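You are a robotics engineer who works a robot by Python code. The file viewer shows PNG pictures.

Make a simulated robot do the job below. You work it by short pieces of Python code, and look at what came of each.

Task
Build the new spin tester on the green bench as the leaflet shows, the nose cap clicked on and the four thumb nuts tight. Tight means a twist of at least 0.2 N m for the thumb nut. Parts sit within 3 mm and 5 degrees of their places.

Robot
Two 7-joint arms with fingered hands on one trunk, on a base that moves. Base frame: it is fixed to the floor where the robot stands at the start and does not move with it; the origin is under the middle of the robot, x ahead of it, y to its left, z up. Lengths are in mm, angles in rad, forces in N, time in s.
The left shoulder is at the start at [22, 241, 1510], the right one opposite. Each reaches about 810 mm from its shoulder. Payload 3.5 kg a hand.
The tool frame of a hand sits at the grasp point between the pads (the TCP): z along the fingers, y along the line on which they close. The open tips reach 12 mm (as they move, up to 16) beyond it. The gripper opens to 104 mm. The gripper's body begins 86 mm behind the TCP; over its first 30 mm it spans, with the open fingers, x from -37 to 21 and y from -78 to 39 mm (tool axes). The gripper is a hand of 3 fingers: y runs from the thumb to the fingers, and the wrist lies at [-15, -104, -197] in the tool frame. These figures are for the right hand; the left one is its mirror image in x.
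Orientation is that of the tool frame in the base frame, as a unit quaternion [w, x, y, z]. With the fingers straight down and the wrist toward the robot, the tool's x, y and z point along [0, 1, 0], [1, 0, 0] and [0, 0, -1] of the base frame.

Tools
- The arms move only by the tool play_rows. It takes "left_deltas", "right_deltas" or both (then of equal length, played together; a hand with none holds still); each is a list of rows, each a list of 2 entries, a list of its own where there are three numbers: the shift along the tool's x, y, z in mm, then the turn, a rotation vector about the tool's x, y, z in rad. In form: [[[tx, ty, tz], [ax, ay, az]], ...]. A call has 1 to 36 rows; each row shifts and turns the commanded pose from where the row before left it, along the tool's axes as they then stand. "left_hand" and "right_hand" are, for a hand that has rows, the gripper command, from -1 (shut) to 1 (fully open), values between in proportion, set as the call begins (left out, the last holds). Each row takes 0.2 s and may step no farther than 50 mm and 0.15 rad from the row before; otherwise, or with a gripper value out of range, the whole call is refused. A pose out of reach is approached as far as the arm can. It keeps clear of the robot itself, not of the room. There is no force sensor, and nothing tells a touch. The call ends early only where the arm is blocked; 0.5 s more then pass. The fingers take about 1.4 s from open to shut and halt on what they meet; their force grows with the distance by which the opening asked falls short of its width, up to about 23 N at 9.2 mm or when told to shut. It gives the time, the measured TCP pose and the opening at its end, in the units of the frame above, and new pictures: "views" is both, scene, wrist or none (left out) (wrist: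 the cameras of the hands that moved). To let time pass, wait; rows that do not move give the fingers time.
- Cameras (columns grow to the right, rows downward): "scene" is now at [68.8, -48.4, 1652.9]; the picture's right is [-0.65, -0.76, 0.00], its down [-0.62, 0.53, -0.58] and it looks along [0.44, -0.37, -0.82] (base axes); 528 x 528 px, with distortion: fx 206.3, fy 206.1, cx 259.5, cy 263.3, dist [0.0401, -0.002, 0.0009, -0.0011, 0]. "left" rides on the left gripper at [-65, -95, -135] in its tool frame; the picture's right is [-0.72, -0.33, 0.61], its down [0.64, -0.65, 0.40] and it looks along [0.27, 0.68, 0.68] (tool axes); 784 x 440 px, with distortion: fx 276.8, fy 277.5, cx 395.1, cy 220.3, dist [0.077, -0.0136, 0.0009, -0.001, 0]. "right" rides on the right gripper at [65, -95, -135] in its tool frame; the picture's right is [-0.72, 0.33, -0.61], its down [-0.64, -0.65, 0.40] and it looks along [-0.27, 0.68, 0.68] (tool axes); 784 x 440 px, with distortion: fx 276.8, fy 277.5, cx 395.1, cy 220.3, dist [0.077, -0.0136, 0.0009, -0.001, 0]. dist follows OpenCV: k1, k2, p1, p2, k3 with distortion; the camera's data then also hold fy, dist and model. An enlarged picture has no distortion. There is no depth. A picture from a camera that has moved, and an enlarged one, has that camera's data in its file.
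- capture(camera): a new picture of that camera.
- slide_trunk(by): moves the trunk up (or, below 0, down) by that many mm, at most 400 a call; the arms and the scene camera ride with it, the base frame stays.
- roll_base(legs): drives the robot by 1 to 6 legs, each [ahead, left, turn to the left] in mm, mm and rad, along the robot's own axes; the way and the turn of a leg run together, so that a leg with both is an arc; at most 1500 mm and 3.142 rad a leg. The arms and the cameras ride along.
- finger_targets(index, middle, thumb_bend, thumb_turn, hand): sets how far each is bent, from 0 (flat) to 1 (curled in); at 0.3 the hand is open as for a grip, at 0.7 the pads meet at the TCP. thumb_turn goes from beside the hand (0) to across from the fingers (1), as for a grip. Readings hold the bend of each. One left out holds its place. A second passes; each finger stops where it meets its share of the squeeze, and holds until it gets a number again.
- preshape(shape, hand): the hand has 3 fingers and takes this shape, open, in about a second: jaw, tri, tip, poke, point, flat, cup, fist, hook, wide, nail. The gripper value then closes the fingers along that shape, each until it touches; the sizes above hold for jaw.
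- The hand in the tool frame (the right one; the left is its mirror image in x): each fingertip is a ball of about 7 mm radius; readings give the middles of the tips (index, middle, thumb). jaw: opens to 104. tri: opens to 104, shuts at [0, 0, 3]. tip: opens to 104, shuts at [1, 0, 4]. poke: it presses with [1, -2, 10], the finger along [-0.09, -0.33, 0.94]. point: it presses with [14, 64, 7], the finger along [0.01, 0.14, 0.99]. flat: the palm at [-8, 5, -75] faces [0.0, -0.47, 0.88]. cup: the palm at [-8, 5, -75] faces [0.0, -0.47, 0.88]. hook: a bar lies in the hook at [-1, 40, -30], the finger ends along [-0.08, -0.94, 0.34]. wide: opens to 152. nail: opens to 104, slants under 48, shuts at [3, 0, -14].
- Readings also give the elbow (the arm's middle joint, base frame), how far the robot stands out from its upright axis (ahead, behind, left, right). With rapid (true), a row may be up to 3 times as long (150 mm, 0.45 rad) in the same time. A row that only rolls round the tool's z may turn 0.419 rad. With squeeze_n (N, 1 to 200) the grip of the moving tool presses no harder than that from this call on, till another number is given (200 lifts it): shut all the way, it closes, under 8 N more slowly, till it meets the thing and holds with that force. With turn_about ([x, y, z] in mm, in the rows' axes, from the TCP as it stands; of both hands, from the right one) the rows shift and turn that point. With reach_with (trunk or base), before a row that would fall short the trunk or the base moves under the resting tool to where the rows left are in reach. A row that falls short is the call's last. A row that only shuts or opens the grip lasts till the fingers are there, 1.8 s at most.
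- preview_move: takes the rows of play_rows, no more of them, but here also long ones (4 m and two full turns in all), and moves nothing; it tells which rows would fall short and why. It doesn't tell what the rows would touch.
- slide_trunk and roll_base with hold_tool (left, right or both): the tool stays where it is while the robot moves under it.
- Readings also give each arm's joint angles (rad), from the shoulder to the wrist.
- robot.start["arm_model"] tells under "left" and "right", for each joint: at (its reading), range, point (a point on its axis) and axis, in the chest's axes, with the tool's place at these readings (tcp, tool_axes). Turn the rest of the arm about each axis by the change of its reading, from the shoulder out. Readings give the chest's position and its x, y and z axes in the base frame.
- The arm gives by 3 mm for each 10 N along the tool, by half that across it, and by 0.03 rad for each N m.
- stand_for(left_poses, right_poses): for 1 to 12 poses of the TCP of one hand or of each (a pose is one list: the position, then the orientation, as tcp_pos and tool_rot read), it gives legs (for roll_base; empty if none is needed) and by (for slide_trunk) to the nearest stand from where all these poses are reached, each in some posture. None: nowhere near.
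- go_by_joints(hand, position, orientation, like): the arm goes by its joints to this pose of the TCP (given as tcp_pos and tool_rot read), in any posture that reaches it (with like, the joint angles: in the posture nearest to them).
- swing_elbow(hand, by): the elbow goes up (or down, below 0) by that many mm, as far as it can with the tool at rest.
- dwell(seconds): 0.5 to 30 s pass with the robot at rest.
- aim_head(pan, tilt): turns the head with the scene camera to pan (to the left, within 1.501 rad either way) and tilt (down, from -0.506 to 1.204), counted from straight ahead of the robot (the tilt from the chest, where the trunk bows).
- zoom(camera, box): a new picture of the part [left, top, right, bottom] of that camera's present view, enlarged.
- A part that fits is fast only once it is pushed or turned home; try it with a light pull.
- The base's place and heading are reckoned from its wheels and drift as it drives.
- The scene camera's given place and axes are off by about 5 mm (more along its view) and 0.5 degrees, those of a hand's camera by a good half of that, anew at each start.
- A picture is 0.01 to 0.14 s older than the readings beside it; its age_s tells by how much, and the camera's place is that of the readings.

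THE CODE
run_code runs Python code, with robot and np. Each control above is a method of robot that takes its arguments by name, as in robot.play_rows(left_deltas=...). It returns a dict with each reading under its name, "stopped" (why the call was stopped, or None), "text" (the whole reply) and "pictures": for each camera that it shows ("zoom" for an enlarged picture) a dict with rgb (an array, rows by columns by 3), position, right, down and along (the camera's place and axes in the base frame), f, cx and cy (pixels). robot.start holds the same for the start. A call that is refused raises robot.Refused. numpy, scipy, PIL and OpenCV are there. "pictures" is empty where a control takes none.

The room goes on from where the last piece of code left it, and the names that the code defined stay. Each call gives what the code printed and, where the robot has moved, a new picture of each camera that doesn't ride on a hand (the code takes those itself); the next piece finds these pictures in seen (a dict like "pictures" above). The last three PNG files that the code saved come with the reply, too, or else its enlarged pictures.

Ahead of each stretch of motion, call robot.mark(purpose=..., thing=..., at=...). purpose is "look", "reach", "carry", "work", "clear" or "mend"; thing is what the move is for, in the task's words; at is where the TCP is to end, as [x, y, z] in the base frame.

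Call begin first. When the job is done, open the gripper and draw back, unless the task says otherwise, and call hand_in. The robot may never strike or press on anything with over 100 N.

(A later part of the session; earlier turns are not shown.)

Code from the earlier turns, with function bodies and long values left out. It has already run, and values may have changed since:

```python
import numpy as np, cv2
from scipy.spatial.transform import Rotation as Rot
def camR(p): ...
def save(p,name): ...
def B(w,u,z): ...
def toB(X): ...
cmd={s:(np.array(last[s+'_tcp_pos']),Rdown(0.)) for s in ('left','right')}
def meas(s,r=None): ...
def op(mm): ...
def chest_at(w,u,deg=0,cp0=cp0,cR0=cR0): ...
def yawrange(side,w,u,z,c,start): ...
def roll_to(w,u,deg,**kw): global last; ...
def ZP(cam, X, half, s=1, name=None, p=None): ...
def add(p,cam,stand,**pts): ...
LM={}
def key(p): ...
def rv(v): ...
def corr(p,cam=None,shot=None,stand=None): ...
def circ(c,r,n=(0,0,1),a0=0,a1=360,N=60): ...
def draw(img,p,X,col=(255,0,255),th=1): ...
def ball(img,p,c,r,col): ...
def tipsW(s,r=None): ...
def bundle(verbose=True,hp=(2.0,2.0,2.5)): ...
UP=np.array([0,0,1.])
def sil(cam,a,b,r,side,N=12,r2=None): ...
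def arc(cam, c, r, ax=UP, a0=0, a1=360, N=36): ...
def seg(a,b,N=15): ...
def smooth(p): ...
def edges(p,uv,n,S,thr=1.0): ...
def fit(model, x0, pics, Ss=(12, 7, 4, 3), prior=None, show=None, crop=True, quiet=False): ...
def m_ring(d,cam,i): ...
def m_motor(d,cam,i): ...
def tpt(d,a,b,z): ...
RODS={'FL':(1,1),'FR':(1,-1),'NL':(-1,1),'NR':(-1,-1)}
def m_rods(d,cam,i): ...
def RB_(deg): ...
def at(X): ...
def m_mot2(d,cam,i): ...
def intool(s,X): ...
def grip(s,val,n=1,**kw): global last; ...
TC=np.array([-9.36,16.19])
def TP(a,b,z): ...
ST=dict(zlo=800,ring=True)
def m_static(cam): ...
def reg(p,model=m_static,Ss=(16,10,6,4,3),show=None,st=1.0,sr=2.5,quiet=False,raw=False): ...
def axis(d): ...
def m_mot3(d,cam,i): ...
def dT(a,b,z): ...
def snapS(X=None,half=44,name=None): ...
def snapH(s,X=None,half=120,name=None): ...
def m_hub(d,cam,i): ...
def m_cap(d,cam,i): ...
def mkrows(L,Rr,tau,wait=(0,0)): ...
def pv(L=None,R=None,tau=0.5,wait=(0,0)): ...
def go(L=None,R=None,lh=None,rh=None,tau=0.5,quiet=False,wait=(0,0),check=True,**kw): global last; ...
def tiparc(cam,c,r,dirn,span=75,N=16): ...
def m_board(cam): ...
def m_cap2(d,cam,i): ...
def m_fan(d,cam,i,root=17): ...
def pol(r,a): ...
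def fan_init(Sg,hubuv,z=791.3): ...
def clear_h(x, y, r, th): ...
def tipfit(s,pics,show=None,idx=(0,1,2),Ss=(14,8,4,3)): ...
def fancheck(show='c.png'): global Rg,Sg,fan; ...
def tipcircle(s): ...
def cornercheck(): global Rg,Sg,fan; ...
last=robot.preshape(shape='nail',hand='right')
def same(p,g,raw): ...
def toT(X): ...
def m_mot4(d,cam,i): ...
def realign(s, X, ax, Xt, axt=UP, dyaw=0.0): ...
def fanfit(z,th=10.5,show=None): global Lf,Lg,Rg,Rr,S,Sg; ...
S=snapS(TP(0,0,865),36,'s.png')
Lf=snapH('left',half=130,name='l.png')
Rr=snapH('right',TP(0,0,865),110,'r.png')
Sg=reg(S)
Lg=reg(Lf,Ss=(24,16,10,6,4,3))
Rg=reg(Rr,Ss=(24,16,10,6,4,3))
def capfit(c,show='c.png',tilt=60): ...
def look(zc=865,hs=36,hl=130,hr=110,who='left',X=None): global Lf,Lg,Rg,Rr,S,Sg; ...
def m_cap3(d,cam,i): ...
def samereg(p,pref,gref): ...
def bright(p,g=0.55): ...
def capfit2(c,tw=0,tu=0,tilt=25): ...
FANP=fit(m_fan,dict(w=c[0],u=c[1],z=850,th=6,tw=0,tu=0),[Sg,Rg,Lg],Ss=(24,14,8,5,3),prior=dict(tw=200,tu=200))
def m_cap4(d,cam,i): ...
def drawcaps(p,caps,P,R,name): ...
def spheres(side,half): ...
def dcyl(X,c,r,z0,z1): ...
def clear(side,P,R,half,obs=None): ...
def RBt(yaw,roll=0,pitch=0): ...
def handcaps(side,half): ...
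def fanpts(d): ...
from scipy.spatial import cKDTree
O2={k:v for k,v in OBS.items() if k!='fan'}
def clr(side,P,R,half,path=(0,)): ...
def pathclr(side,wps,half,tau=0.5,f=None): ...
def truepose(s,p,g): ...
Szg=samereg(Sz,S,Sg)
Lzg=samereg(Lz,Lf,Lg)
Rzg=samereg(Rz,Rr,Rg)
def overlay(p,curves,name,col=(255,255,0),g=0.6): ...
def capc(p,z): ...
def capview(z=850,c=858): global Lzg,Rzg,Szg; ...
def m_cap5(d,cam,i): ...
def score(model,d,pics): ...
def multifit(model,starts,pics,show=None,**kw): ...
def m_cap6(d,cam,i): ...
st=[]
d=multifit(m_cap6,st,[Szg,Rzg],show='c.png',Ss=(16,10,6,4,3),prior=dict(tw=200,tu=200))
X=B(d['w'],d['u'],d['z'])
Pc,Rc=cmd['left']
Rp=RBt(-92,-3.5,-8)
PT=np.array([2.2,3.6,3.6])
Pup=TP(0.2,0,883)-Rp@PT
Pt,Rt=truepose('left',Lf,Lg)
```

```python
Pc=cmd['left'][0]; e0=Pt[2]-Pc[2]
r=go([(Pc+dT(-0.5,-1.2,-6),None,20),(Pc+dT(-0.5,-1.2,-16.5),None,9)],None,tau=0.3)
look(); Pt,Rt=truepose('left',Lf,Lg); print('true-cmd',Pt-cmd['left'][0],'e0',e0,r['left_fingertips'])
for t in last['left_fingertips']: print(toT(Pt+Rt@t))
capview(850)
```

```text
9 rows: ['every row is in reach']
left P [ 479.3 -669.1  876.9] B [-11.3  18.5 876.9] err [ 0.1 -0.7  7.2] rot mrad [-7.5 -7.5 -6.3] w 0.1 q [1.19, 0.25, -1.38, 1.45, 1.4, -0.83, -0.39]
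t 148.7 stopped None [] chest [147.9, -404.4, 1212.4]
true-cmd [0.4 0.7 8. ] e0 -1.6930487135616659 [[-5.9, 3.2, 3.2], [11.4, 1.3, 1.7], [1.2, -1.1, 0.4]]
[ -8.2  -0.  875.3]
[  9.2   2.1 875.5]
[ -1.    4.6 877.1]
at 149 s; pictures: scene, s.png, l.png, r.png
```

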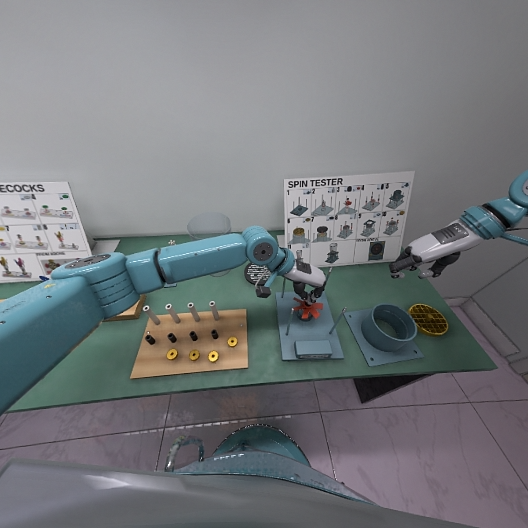

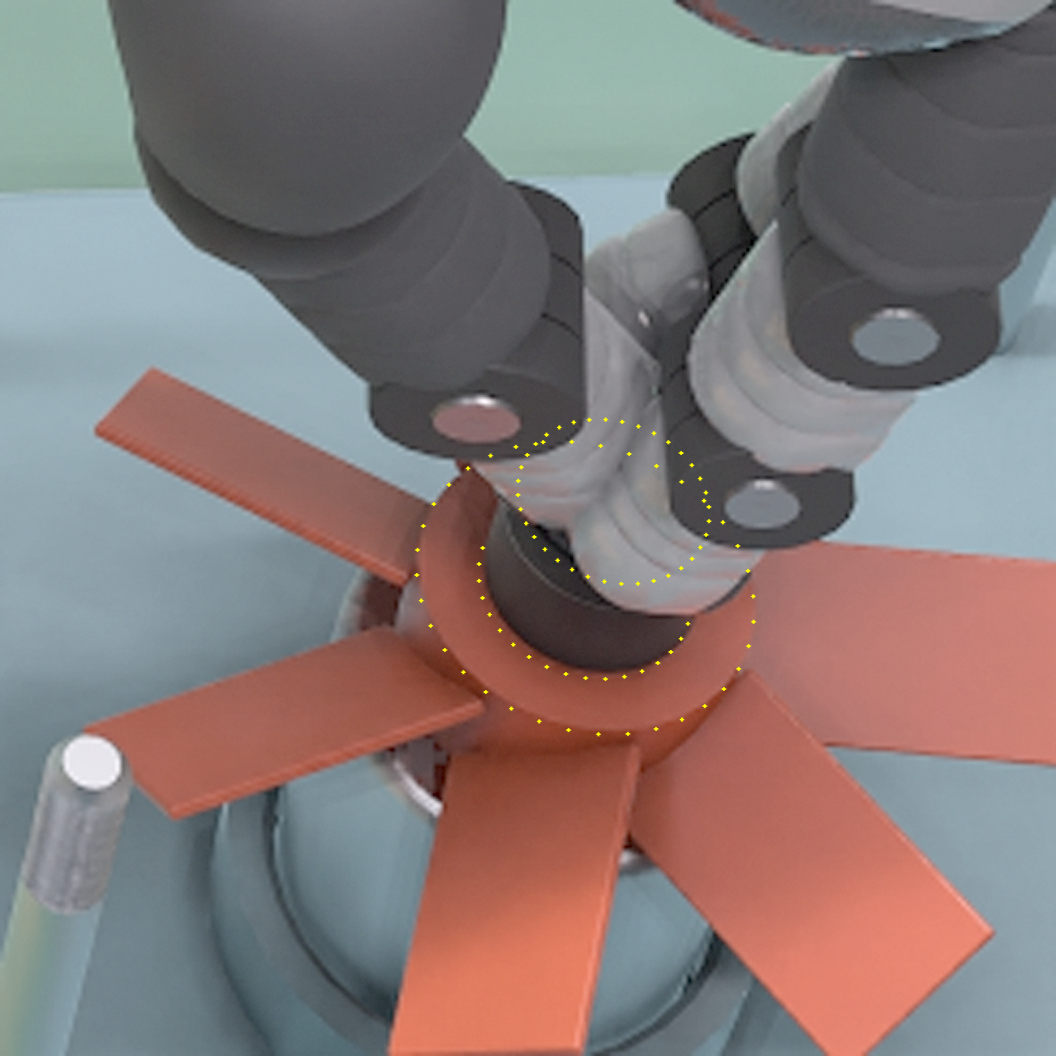

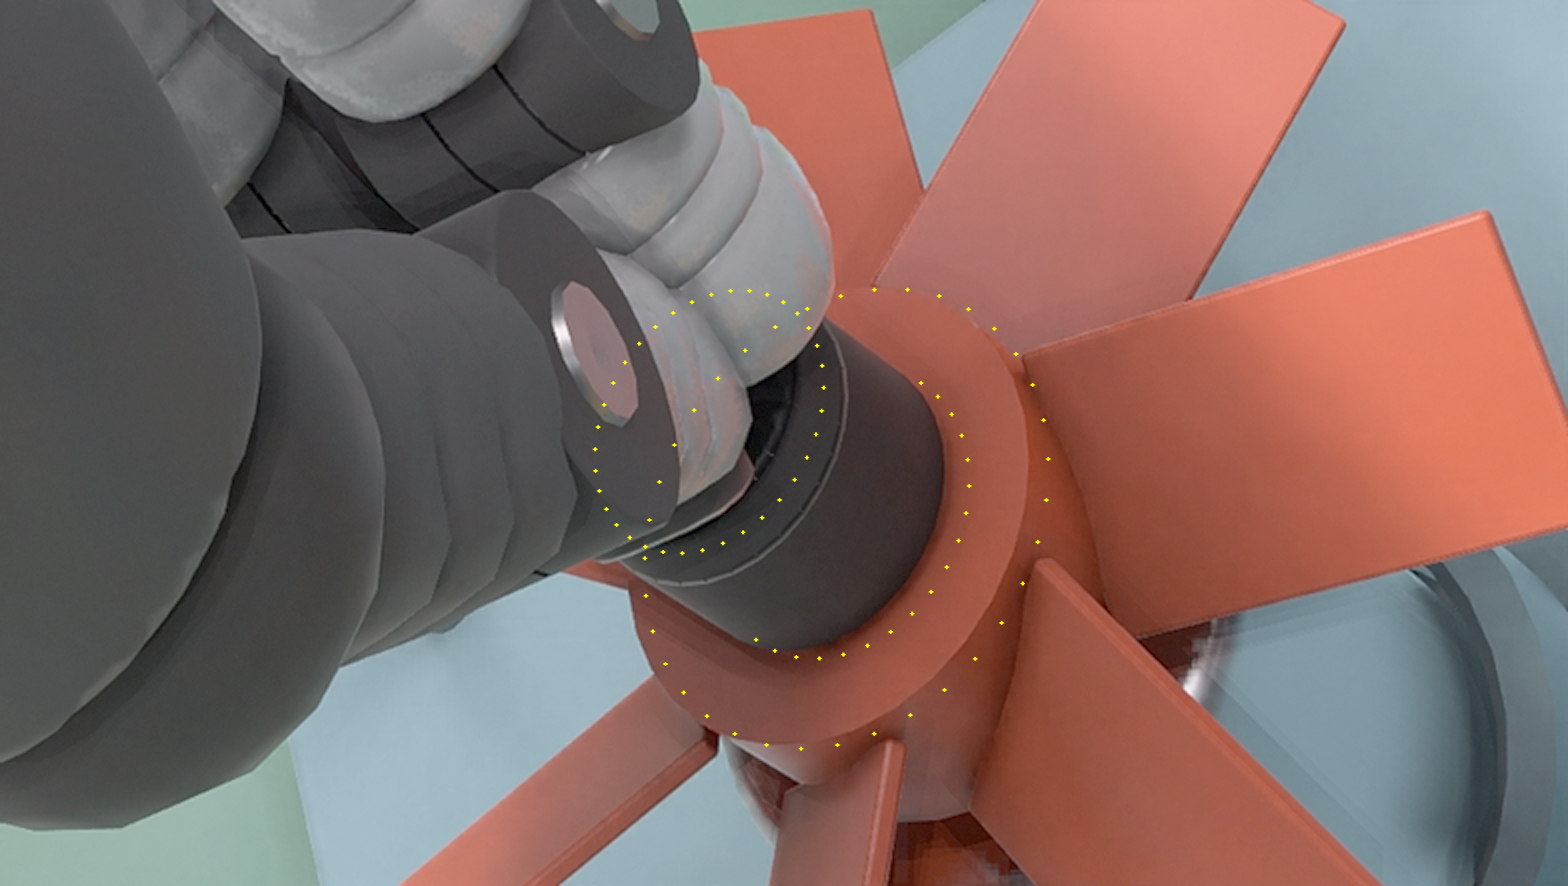

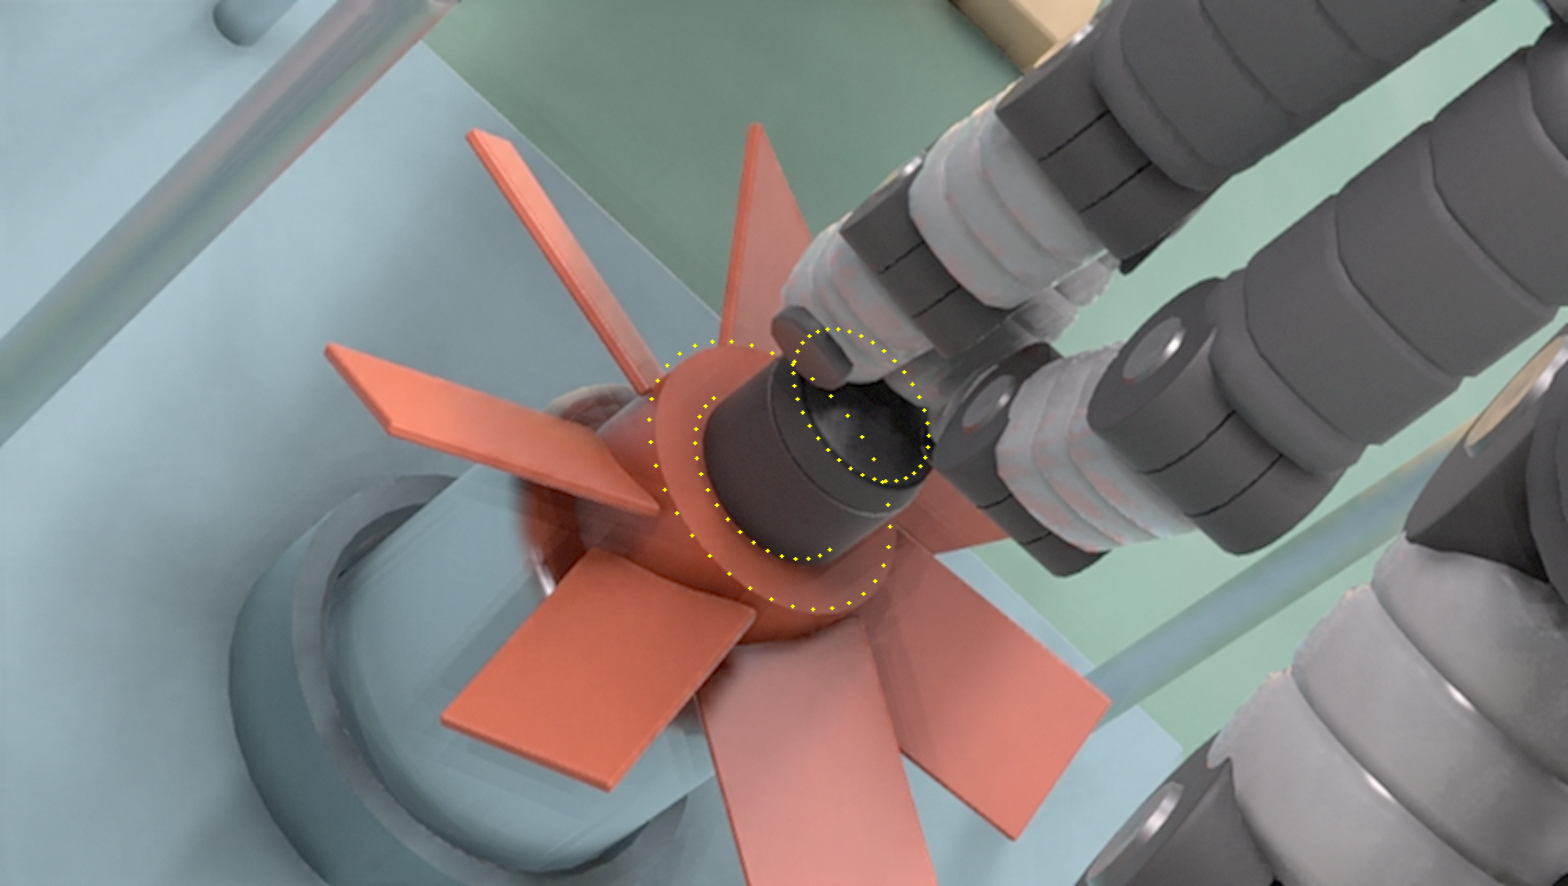

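```python
def m_hubcap(d,cam,i):
    H=B(d['w'],d['u'],d['z']); C=H+dT(d['da'],d['db'],d['g'])
    return [arc(cam,H,14,UP,-100,100,30),arc(cam,C,8.83,UP,-80,80,24),arc(cam,C+[0,0,10.15],8.83,UP,-70,70,16)]+[sil(cam,C+[0,0,1],C+[0,0,9],8.83,s,6) for s in (-1,1)]
def gap(pics,show='c.png'):
    c=toB(TP(0,0,850)); out=[]
    for p in pics:
        # each view on its own: hub place free, the cap coaxial
        d=fit(m_hubcap,dict(w=c[0],u=c[1],z=850,da=0,db=0,g=0.5),[p],Ss=(24,14,8,5,3),prior=dict(z=.02,da=.02,db=.02),quiet=True)
        out.append(round(float(d['g']),2))
    print('gap per view',out)
gap([Szg,Lzg,Rzg])
```

```text
gap per view [0.52, 0.69, 0.18]
at 149 s; pictures: none, as the robot has not moved
```

```python
Pc,Rc=cmd['left']
r=go([(Pc+[0,0,12.5],None,20)],None,tau=0.2)
look(); capview(850); gap([Szg,Lzg,Rzg])
Ru=RB_(-96); Pg=TP(0.2,0,850.4+8.4)-Ru@[2.6,-0.6,3.7]+[0,0,0.8]
robot.mark(purpose='work',thing='nose cap',at=at(Pg))
r=go([(np.r_[Pg[:2],879],Ru,20,0.4),(Pg,Ru,25)],None,tau=0.3,lh=op(22))
look(); Pt,Rt=truepose('left',Lf,Lg); print('cap in tool',Rt.T@(TP(0.2,0,850.4)-Pt)); save(S,'s.png'); save(Lf,'l.png')
```

```text
5 rows: ['every row is in reach']
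left P [ 478.6 -667.   881. ] B [-12.6  20.3 881. ] err [-0.6  1.4 -1.2] rot mrad [  0.5  -7.1 -10.7] w 0.1 q [1.2, 0.26, -1.37, 1.47, 1.4, -0.84, -0.37]
t 149.9 stopped None [] chest [148.2, -407.0, 1212.1]
gap per view [0.88, 0.68, 0.18]
7 rows: ['every row is in reach']
left P [ 477.3 -669.7  863.2] B [-13.1  17.3 863.2] err [-0.8  1.8 -0.1] rot mrad [-0.8 -3.9 -7. ] w 21.0 q [1.26, 0.17, -1.46, 1.38, 1.37, -0.91, -0.39]
t 151.8 stopped None [] chest [148.5, -405.7, 1213.9]
cap in tool [ 4.4  2.  13.6]
at 152 s; pictures: scene, r.png, s.png, l.png
```

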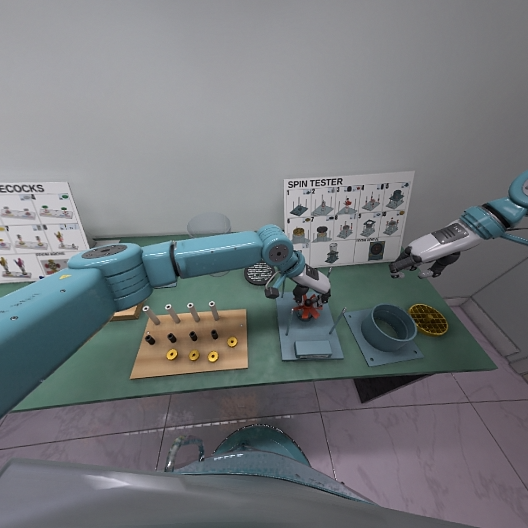

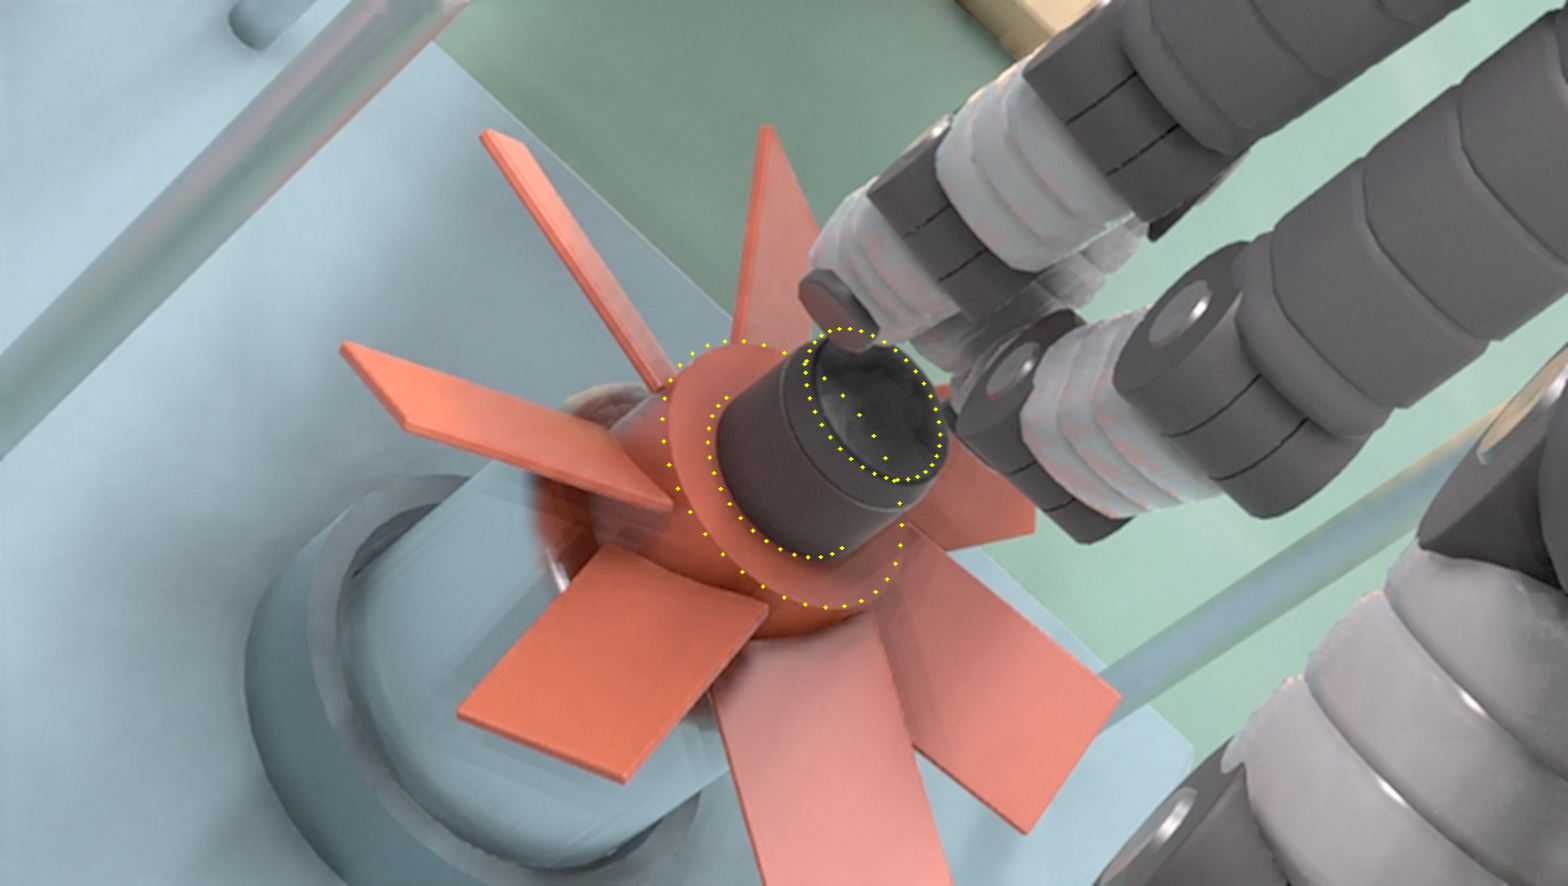

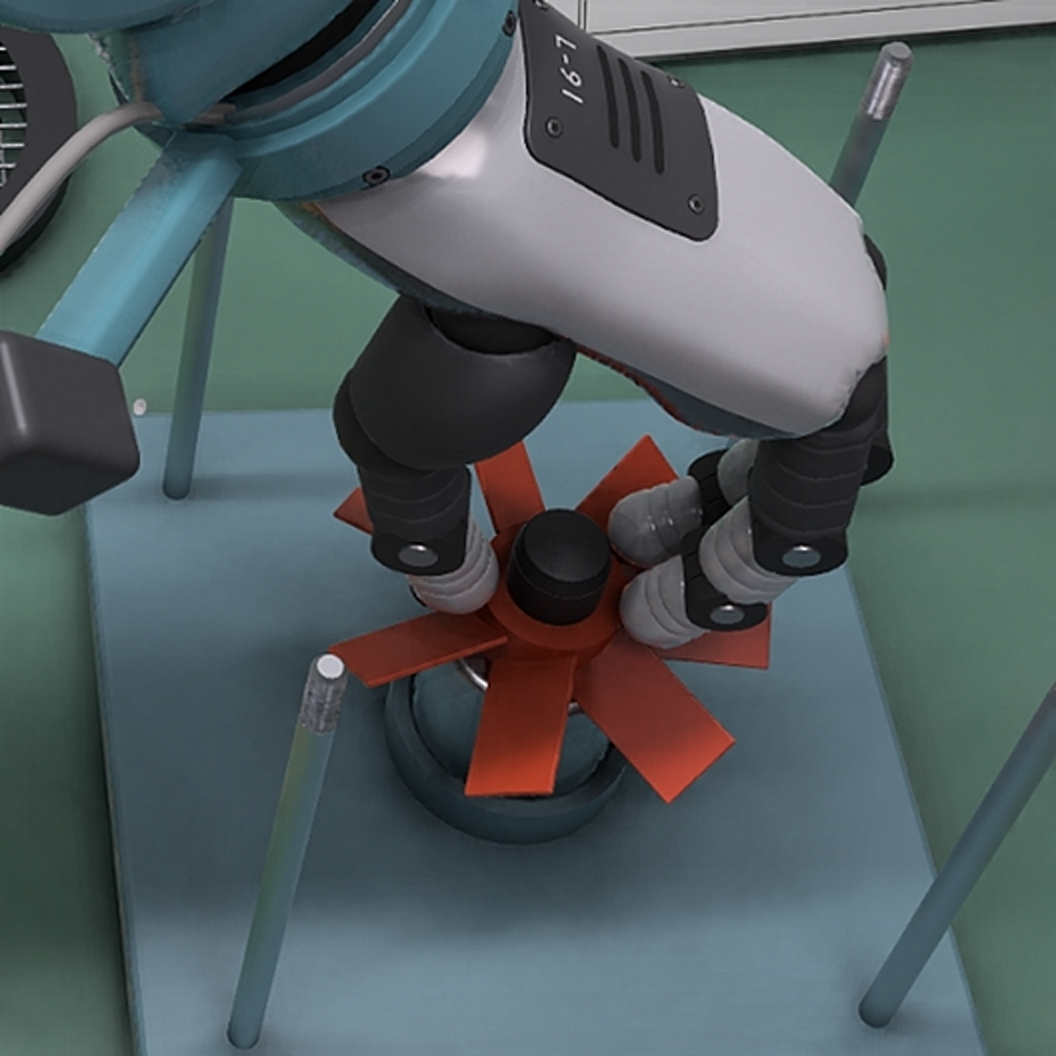

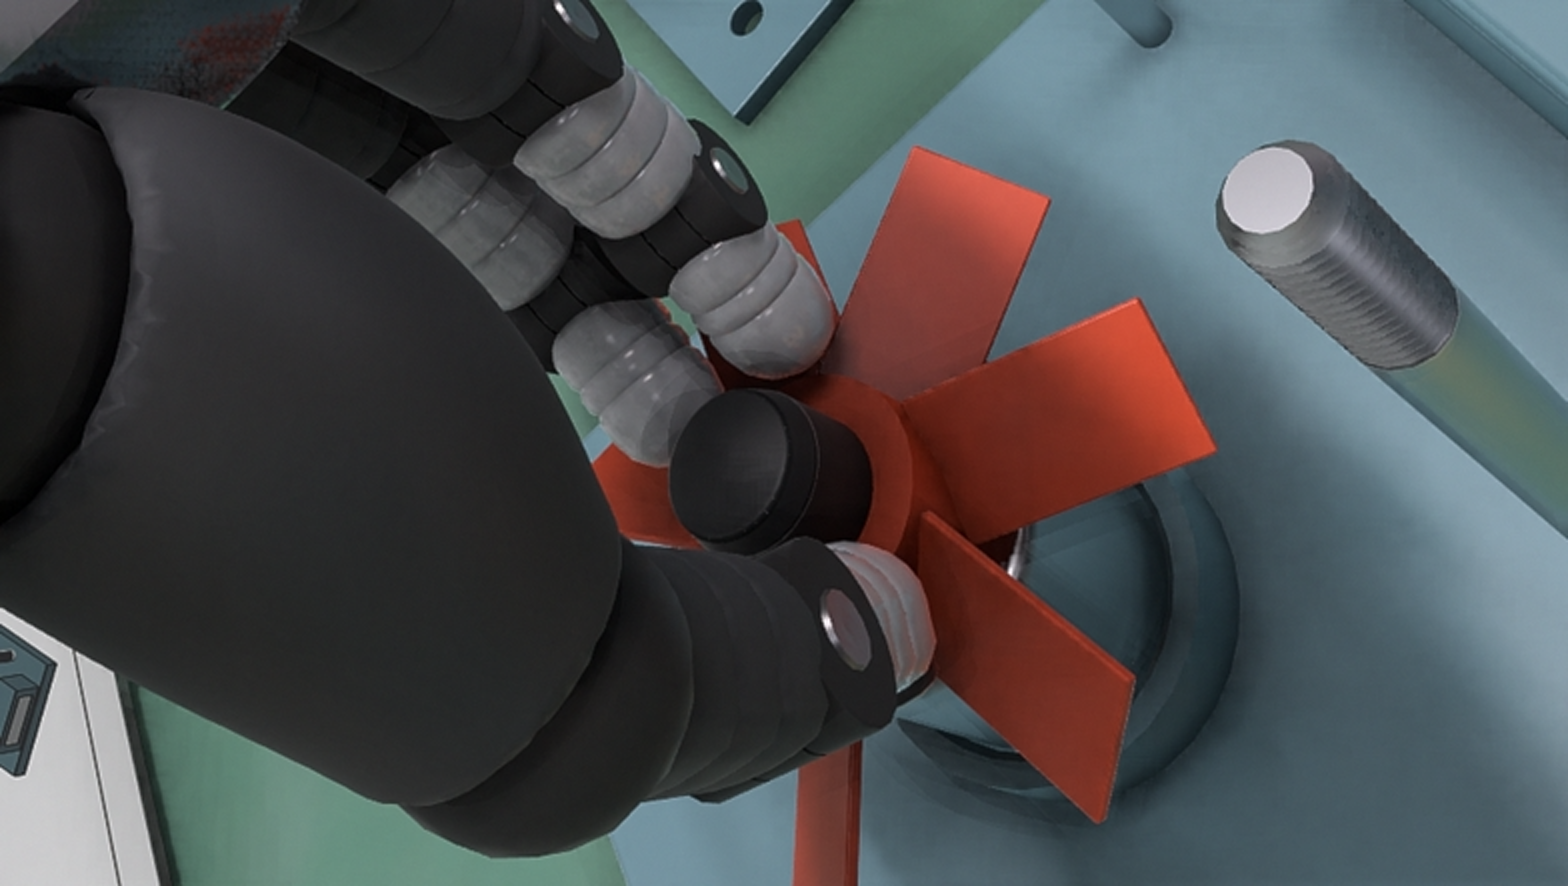

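```python
Pc,Rc=cmd['left']
r=go([(Pc+Rc@[1.8,2.3,0.6],None,10)],None,tau=0.2)
r=grip('left',-1,5,squeeze_n=7)
Pc,Rc=cmd['left']
r=go([(Pc+[0,0,3.5],None,7)],None,tau=0.3)
look(); c=toB(TP(0,0,850))
F2=multifit(m_fan,[dict(w=c[0],u=c[1],z=z_,th=3.8,tw=0,tu=0) for z_ in (850,852.5)],[Sg,Rg,Lg],Ss=(24,14,8,5,3),prior=dict(tw=200,tu=200)); print(toT(B(F2['w'],F2['u'],F2['z'])))
capview(850)
```

```text
3 rows: ['every row is in reach']
left P [ 478.4 -672.9  861.9] B [-11.1  14.6 861.9] err [-0.5  1.4 -0.8] rot mrad [ 1.2 -4.3 -7. ] w 21.1 q [1.25, 0.16, -1.46, 1.36, 1.37, -0.91, -0.4]
t 152.6 stopped None [] chest [148.5, -405.7, 1213.9]
left width 10.8 tips [[-5.8, 10.2, 3.8], [11.5, 12.1, 4.2], [0.2, -15.1, 2.4]] bend [0.67, 0.66, 0.64, 1.0] t 154.0 None
4 rows: ['every row is in reach']
left P [ 477.8 -673.6  865. ] B [-11.5  13.7 865. ] err [-1.1  0.7 -1.2] rot mrad [-1.2 -5.9 -7. ] w 10.1 q [1.26, 0.16, -1.45, 1.37, 1.37, -0.92, -0.4]
t 155.7 stopped None [] chest [148.6, -405.8, 1213.9]
0.261 {'w': -9.4, 'u': 17.3, 'z': 850.1, 'th': 0.1, 'tw': 69.6, 'tu': -20.9}
0.231 {'w': -8.1, 'u': 16.4, 'z': 852.3, 'th': 3.5, 'tw': 117.4, 'tu': 76.9}
[ -0.1   1.1 850.1]
at 156 s; pictures: scene, s.png, l.png, r.png
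```

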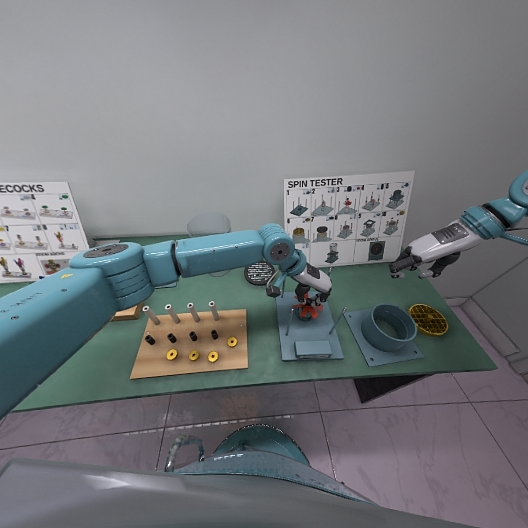

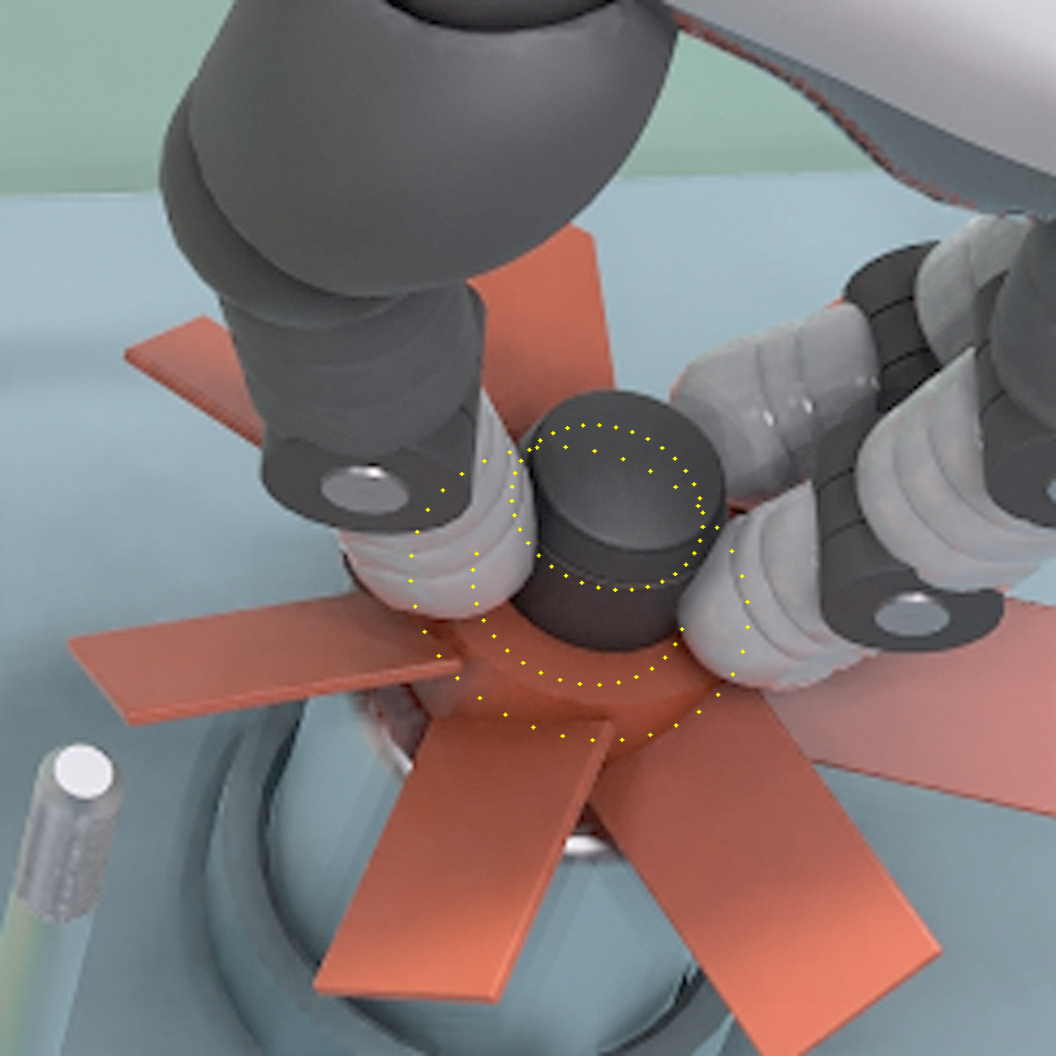

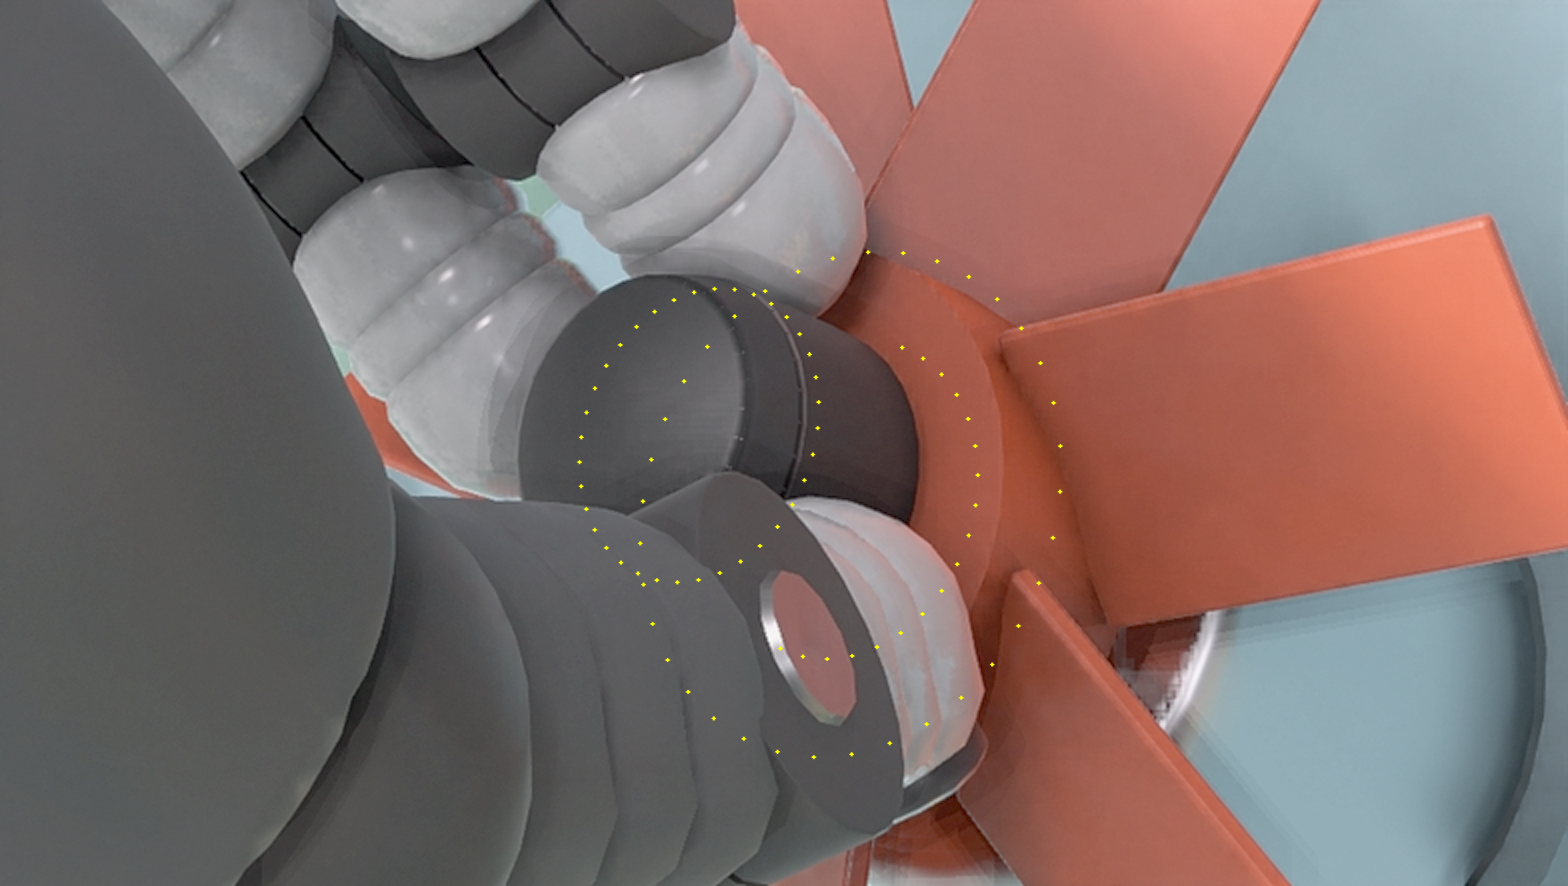

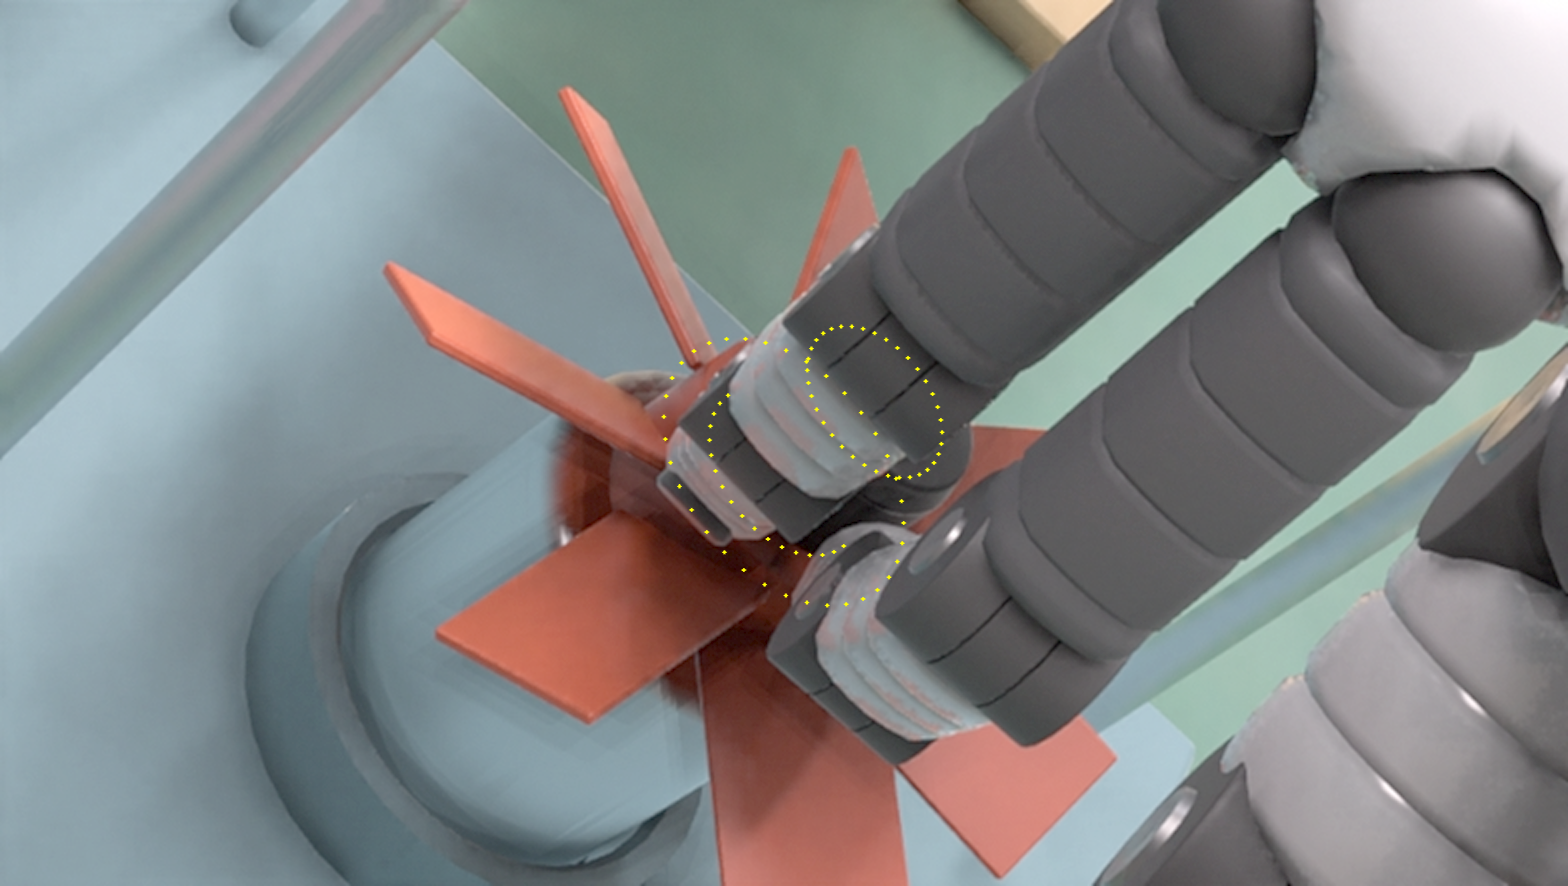

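```python
c=toB(TP(1,-0.5,853))
F2=multifit(m_fan,[dict(w=c[0],u=c[1],z=853,th=t_,tw=10,tu=0) for t_ in (-7,-4)],[Sg,Rg,Lg],Ss=(24,14,8,5,3),prior=dict(tw=200,tu=200)); X=B(F2['w'],F2['u'],F2['z']); print(toT(X),toT(X-57.4*axis(F2)))
m=fit(m_mot4,dict(a=0,b=0,r=19,hb=47,rb=7.66),[Sg,Rg],prior=dict(rb=.05,r=.05))
```

```text
0.562 {'w': -7.9, 'u': 15.6, 'z': 852.5, 'th': -6.8, 'tw': 54.5, 'tu': -4.4}
0.562 {'w': -7.9, 'u': 15.6, 'z': 852.5, 'th': -6.8, 'tw': 54.5, 'tu': -4.4}
[  1.4  -0.5 852.5] [ -1.7  -0.4 795.2]
{'a': (0.26, 0.06), 'b': (0.17, 0.07), 'r': (18.97, 0.04), 'hb': (46.32, 0.18), 'rb': (7.67, 0.05)} inl 36 / 76
at 156 s; pictures: none, as the robot has not moved
```

```python
Pc,Rc=cmd['left']; Xc=X+[0,0,8]
Pn,Rn=realign('left',Xc,UP,Xc+dT(-1.2,0.4,-1.2),dyaw=17.3)
robot.mark(purpose='carry',thing='motor with fan and nose cap',at=at(Pn+[0,0,-2]))
r=go([(Pn,Rn,8,0.35),(Pn+[0,0,-2.0],Rn,8)],None,tau=0.3)
look(); c=toB(TP(0,0,850))
F2=multifit(m_fan,[dict(w=c[0],u=c[1],z=850,th=t_,tw=0,tu=0) for t_ in (2,6,10)],[Sg,Rg,Lg],Ss=(24,14,8,5,3),prior=dict(tw=200,tu=200)); X=B(F2['w'],F2['u'],F2['z']); print(toT(X),toT(X-57.4*axis(F2)))
save(S,'s.png')
```

```text
8 rows: ['every row is in reach']
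left P [ 478.5 -674.1  862.9] B [-10.7  13.5 862.9] err [ 0.1  0.2 -0.1] rot mrad [-4.3 -5.8 -8.6] w 10.3 q [1.23, 0.19, -1.47, 1.51, 1.04, -0.9, 0.12]
t 157.7 stopped None [] chest [148.4, -405.5, 1214.0]
0.565 {'w': -9.3, 'u': 16.1, 'z': 850.4, 'th': 10.0, 'tw': -9.7, 'tu': -6.8}
0.565 {'w': -9.3, 'u': 16.1, 'z': 850.4, 'th': 10.0, 'tw': -9.8, 'tu': -6.8}
0.565 {'w': -9.3, 'u': 16.1, 'z': 850.4, 'th': 10.0, 'tw': -9.8, 'tu': -6.8}
[  0.1  -0.  850.4] [  0.6   0.4 793. ]
at 158 s; pictures: scene, s.png
```

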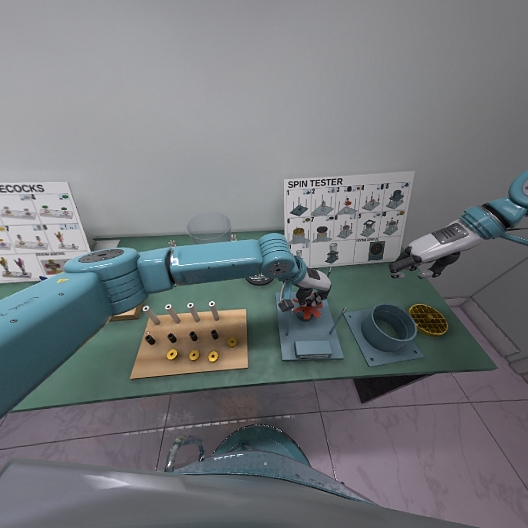

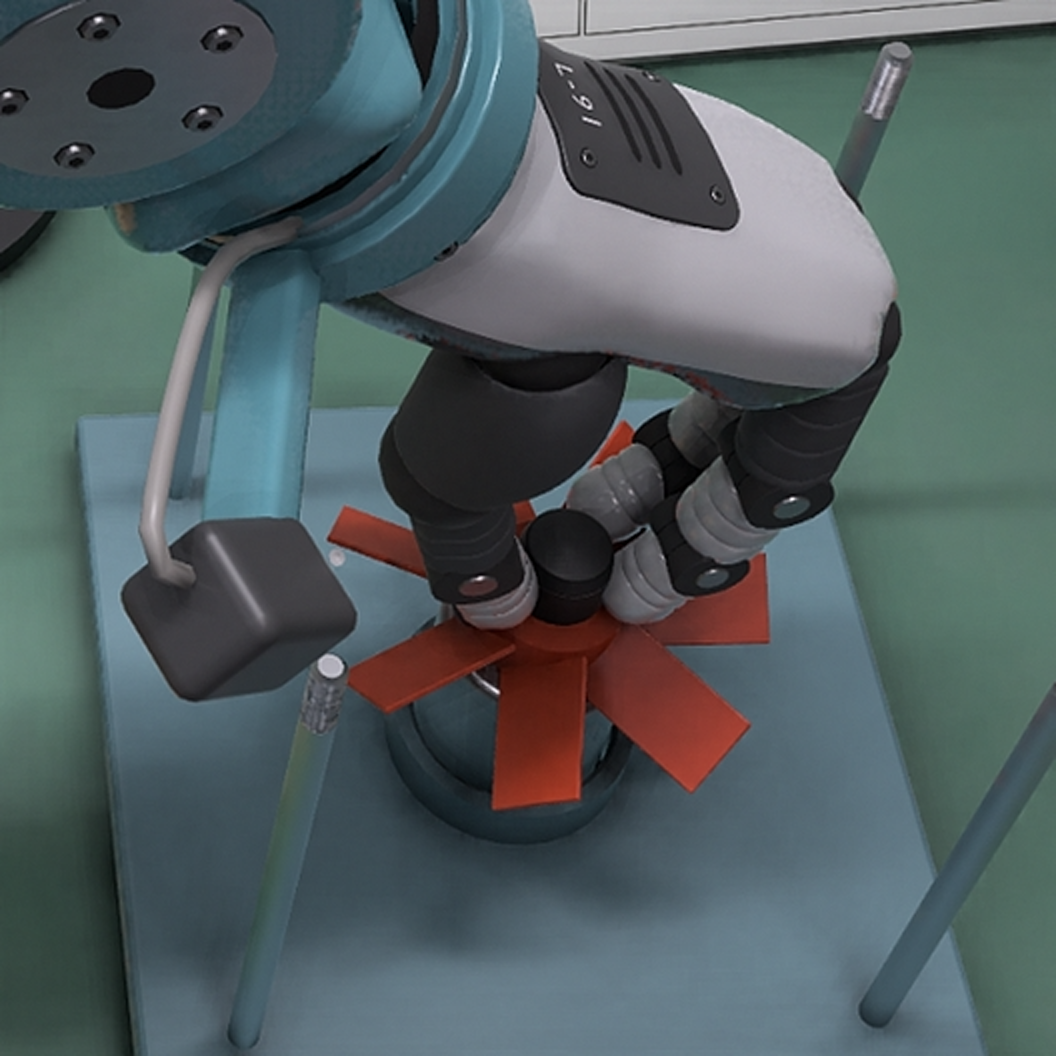

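```python
print({k:toB(v).round(1).tolist() for k,v in LM.items() if k[0] in 'bwn'})
FANP.update(th=10.0,w=TC[0],u=TC[1],z=850.0,tw=0,tu=0); FT=cKDTree(fanpts(FANP))
for k in ('w1','w2','w3','w4'): O2[k]=(LM[k],7,784,870)
for k in ('b1','b2','b3','b4'): O2[k]=(LM[k],7,784,816)
O2['tube']=(B(210,275,0),66,780,985); O2['duct']=(B(-76.2,-184.1,0),53,780,865)
GP=np.array([2.5,-0.5,3.7])
for k,(a,b) in RODS.items():
    for yaw in (-110,-92,-75,-60,-45):
        R=RBt(yaw,-26); P=TP(a*59.94,b*59.94,817.5)-R@GP
        c=clr('left',P,R,16); c={q:v for q,v in c.items() if v[0]<25}
        t=robot.stand_for(left_poses=[[at(P),at(np.roll(Rot.from_matrix(R).as_quat(),1))]]) if False else None
        print(k,yaw,c)
```

```text
{'b1': [-54.7, 442.6, 815.9], 'b2': [-54.7, 386.6, 815.9], 'b3': [-54.9, 330.5, 815.9], 'b4': [-55.2, 275.0, 815.9], 'bFL': [25.4, 472.0, 784.6], 'bFR': [24.7, 188.1, 784.6], 'bNL': [-139.4, 472.0, 784.5], 'n1': [-95.8, 379.4, 800.2], 'n2': [-102.6, 323.4, 800.2], 'n3': [-110.1, 275.0, 800.2], 'n4': [-77.2, 227.1, 800.3], 'w1': [-0.1, 442.7, 870.0], 'w2': [-0.0, 386.8, 870.0], 'w3': [-0.1, 330.9, 870.0], 'w4': [-0.1, 274.8, 870.0]}
FL -110 {'FL': (3.6, 't3'), 'fan': (13.3, 'i1')}
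FL -92 {'FL': (3.6, 't3'), 'tube': (16.6, 'w'), 'fan': (19.3, 'i2')}
FL -75 {'FL': (3.6, 't3'), 'tube': (17.6, 'w')}
FL -60 {'FL': (3.6, 't3')}
FL -45 {'FL': (3.6, 't3')}
FR -110 {'FR': (3.6, 't3')}
FR -92 {'FR': (3.6, 't3'), 'fan': (22.2, 't2')}
FR -75 {'FR': (3.6, 't3'), 'fan': (14.4, 't2')}
FR -60 {'FL': (10.2, 'w'), 'FR': (3.6, 't3'), 'fan': (7.7, 't2')}
FR -45 {'FL': (-4.2, 'w'), 'FR': (3.6, 't3'), 'fan': (2.9, 't2')}
NL -110 {'FL': (15.8, 'w'), 'NL': (3.6, 't3'), 'mot': (15.1, 'm1'), 'shaft': (18.3, 'm1'), 'fan': (-1.1, 'm1')}
NL -92 {'NL': (3.6, 't3'), 'mot': (12.4, 'm1'), 'shaft': (17.8, 'm1'), 'fan': (-3.1, 'm1')}
NL -75 {'NL': (3.6, 't3'), 'mot': (17.1, 'm1'), 'fan': (-5.6, 'm1')}
NL -60 {'NL': (3.6, 't3'), 'mot': (24.9, 'm1'), 'fan': (1.3, 'm1')}
NL -45 {'NL': (3.6, 't3'), 'fan': (5.8, 'i1')}
NR -110 {'FR': (15.8, 'w'), 'NR': (3.6, 't3'), 'mot': (20.6, 't2'), 'fan': (0.7, 't2')}
NR -92 {'NR': (3.6, 't3'), 'mot': (22.9, 't1'), 'fan': (6.3, 't2')}
NR -75 {'NR': (3.6, 't3'), 'fan': (13.3, 't2')}
NR -60 {'NL': (10.2, 'w'), 'NR': (3.6, 't3'), 'fan': (20.5, 't2')}
NR -45 {'NL': (-4.2, 'w'), 'NR': (3.6, 't3'), 'fan': (11.4, 'm1')}
at 158 s; pictures: none, as the robot has not moved
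```

```python
Pc,Rc=cmd['left']
robot.mark(purpose='clear',thing='nose cap',at=at(Pc+[0,0,30]))
r=go([(Pc+[0,0,-0.5],None,5)],None,tau=0.2,lh=op(22),quiet=True)
Rk=RB_(-88); GZ=815.9-8.0
def gpose(X,z,R): return np.r_[X[:2],z]-R@GP
Pg=gpose(LM['b4'],GZ,Rk)
Lw=[(Pc+[0,0,40],None,80),(B(-12,120,915),RB_(-88),170),(B(-52,255,900),Rk,170),(Pg+[0,0,60],Rk,120),(Pg+[0,0,26],Rk,80)]
pathclr('left',Lw,18)
robot.mark(purpose='reach',thing='short spacer',at=at(Pg))
r=go(Lw,None,tau=0.5,wait=(1,0))
S=snapS(TP(0,0,850),36,'s.png'); Sg=reg(S,quiet=True); Rr=snapH('right',TP(0,0,865),110); Rg=reg(Rr,quiet=True)
c=toB(TP(0,0,850)); F2=fit(m_fan,dict(w=c[0],u=c[1],z=850,th=10,tw=0,tu=0),[Sg,Rg],Ss=(24,14,8,5,3),prior=dict(tw=200,tu=200))
Lf=snapH('left',half=130,name='l.png'); S2=ZP('scene',LM['b4'],30,2,'s2.png')
```

```text
2 rows: ['every row is in reach']
16 {'FL': (37.9, 'm2', 5), 'FR': (37.2, 'm1', 0), 'NL': (34.5, 'i1', 6), 'NR': (47.3, 'i1', 0), 'mot': (2.7, 'i3', 0), 'shaft': (-2.5, 't3', 0), 'w1': (129.4, 'w', 15), 'w2': (82.2, 't2', 15), 'w3': (47.7, 't2', 15), 'w4': (33.7, 'm2', 13), 'b1': (129.0, 't2', 15), 'b2': (76.4, 't2', 15), 'b3': (27.7, 't3', 15), 'b4': (12.9, 't3', 15), 'tube': (149.4, 'w', 7), 'duct': (119.7, 'i1', 0), 'fan': (4.9, 't3', 0)}
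17 rows: ['every row is in reach']
left P [ 505.8 -409.2  837.2] B [-58.3 275.5 837.2] err [-0.3  1.2 -0.4] rot mrad [-0.2 -2.  -4.9] w 21.1 q [1.06, 1.03, -1.46, 2.07, 1.33, -0.74, -0.43]
t 162.8 stopped None [] chest [148.4, -405.6, 1214.4]
{'w': (-9.38, 0.03), 'u': (16.56, 0.02), 'z': (849.99, 0.03), 'th': (10.4, 0.04), 'tw': (-2.27, 1.25), 'tu': (-2.26, 1.4)} inl 286 / 354
at 163 s; pictures: scene, s.png, l.png, s2.png
```

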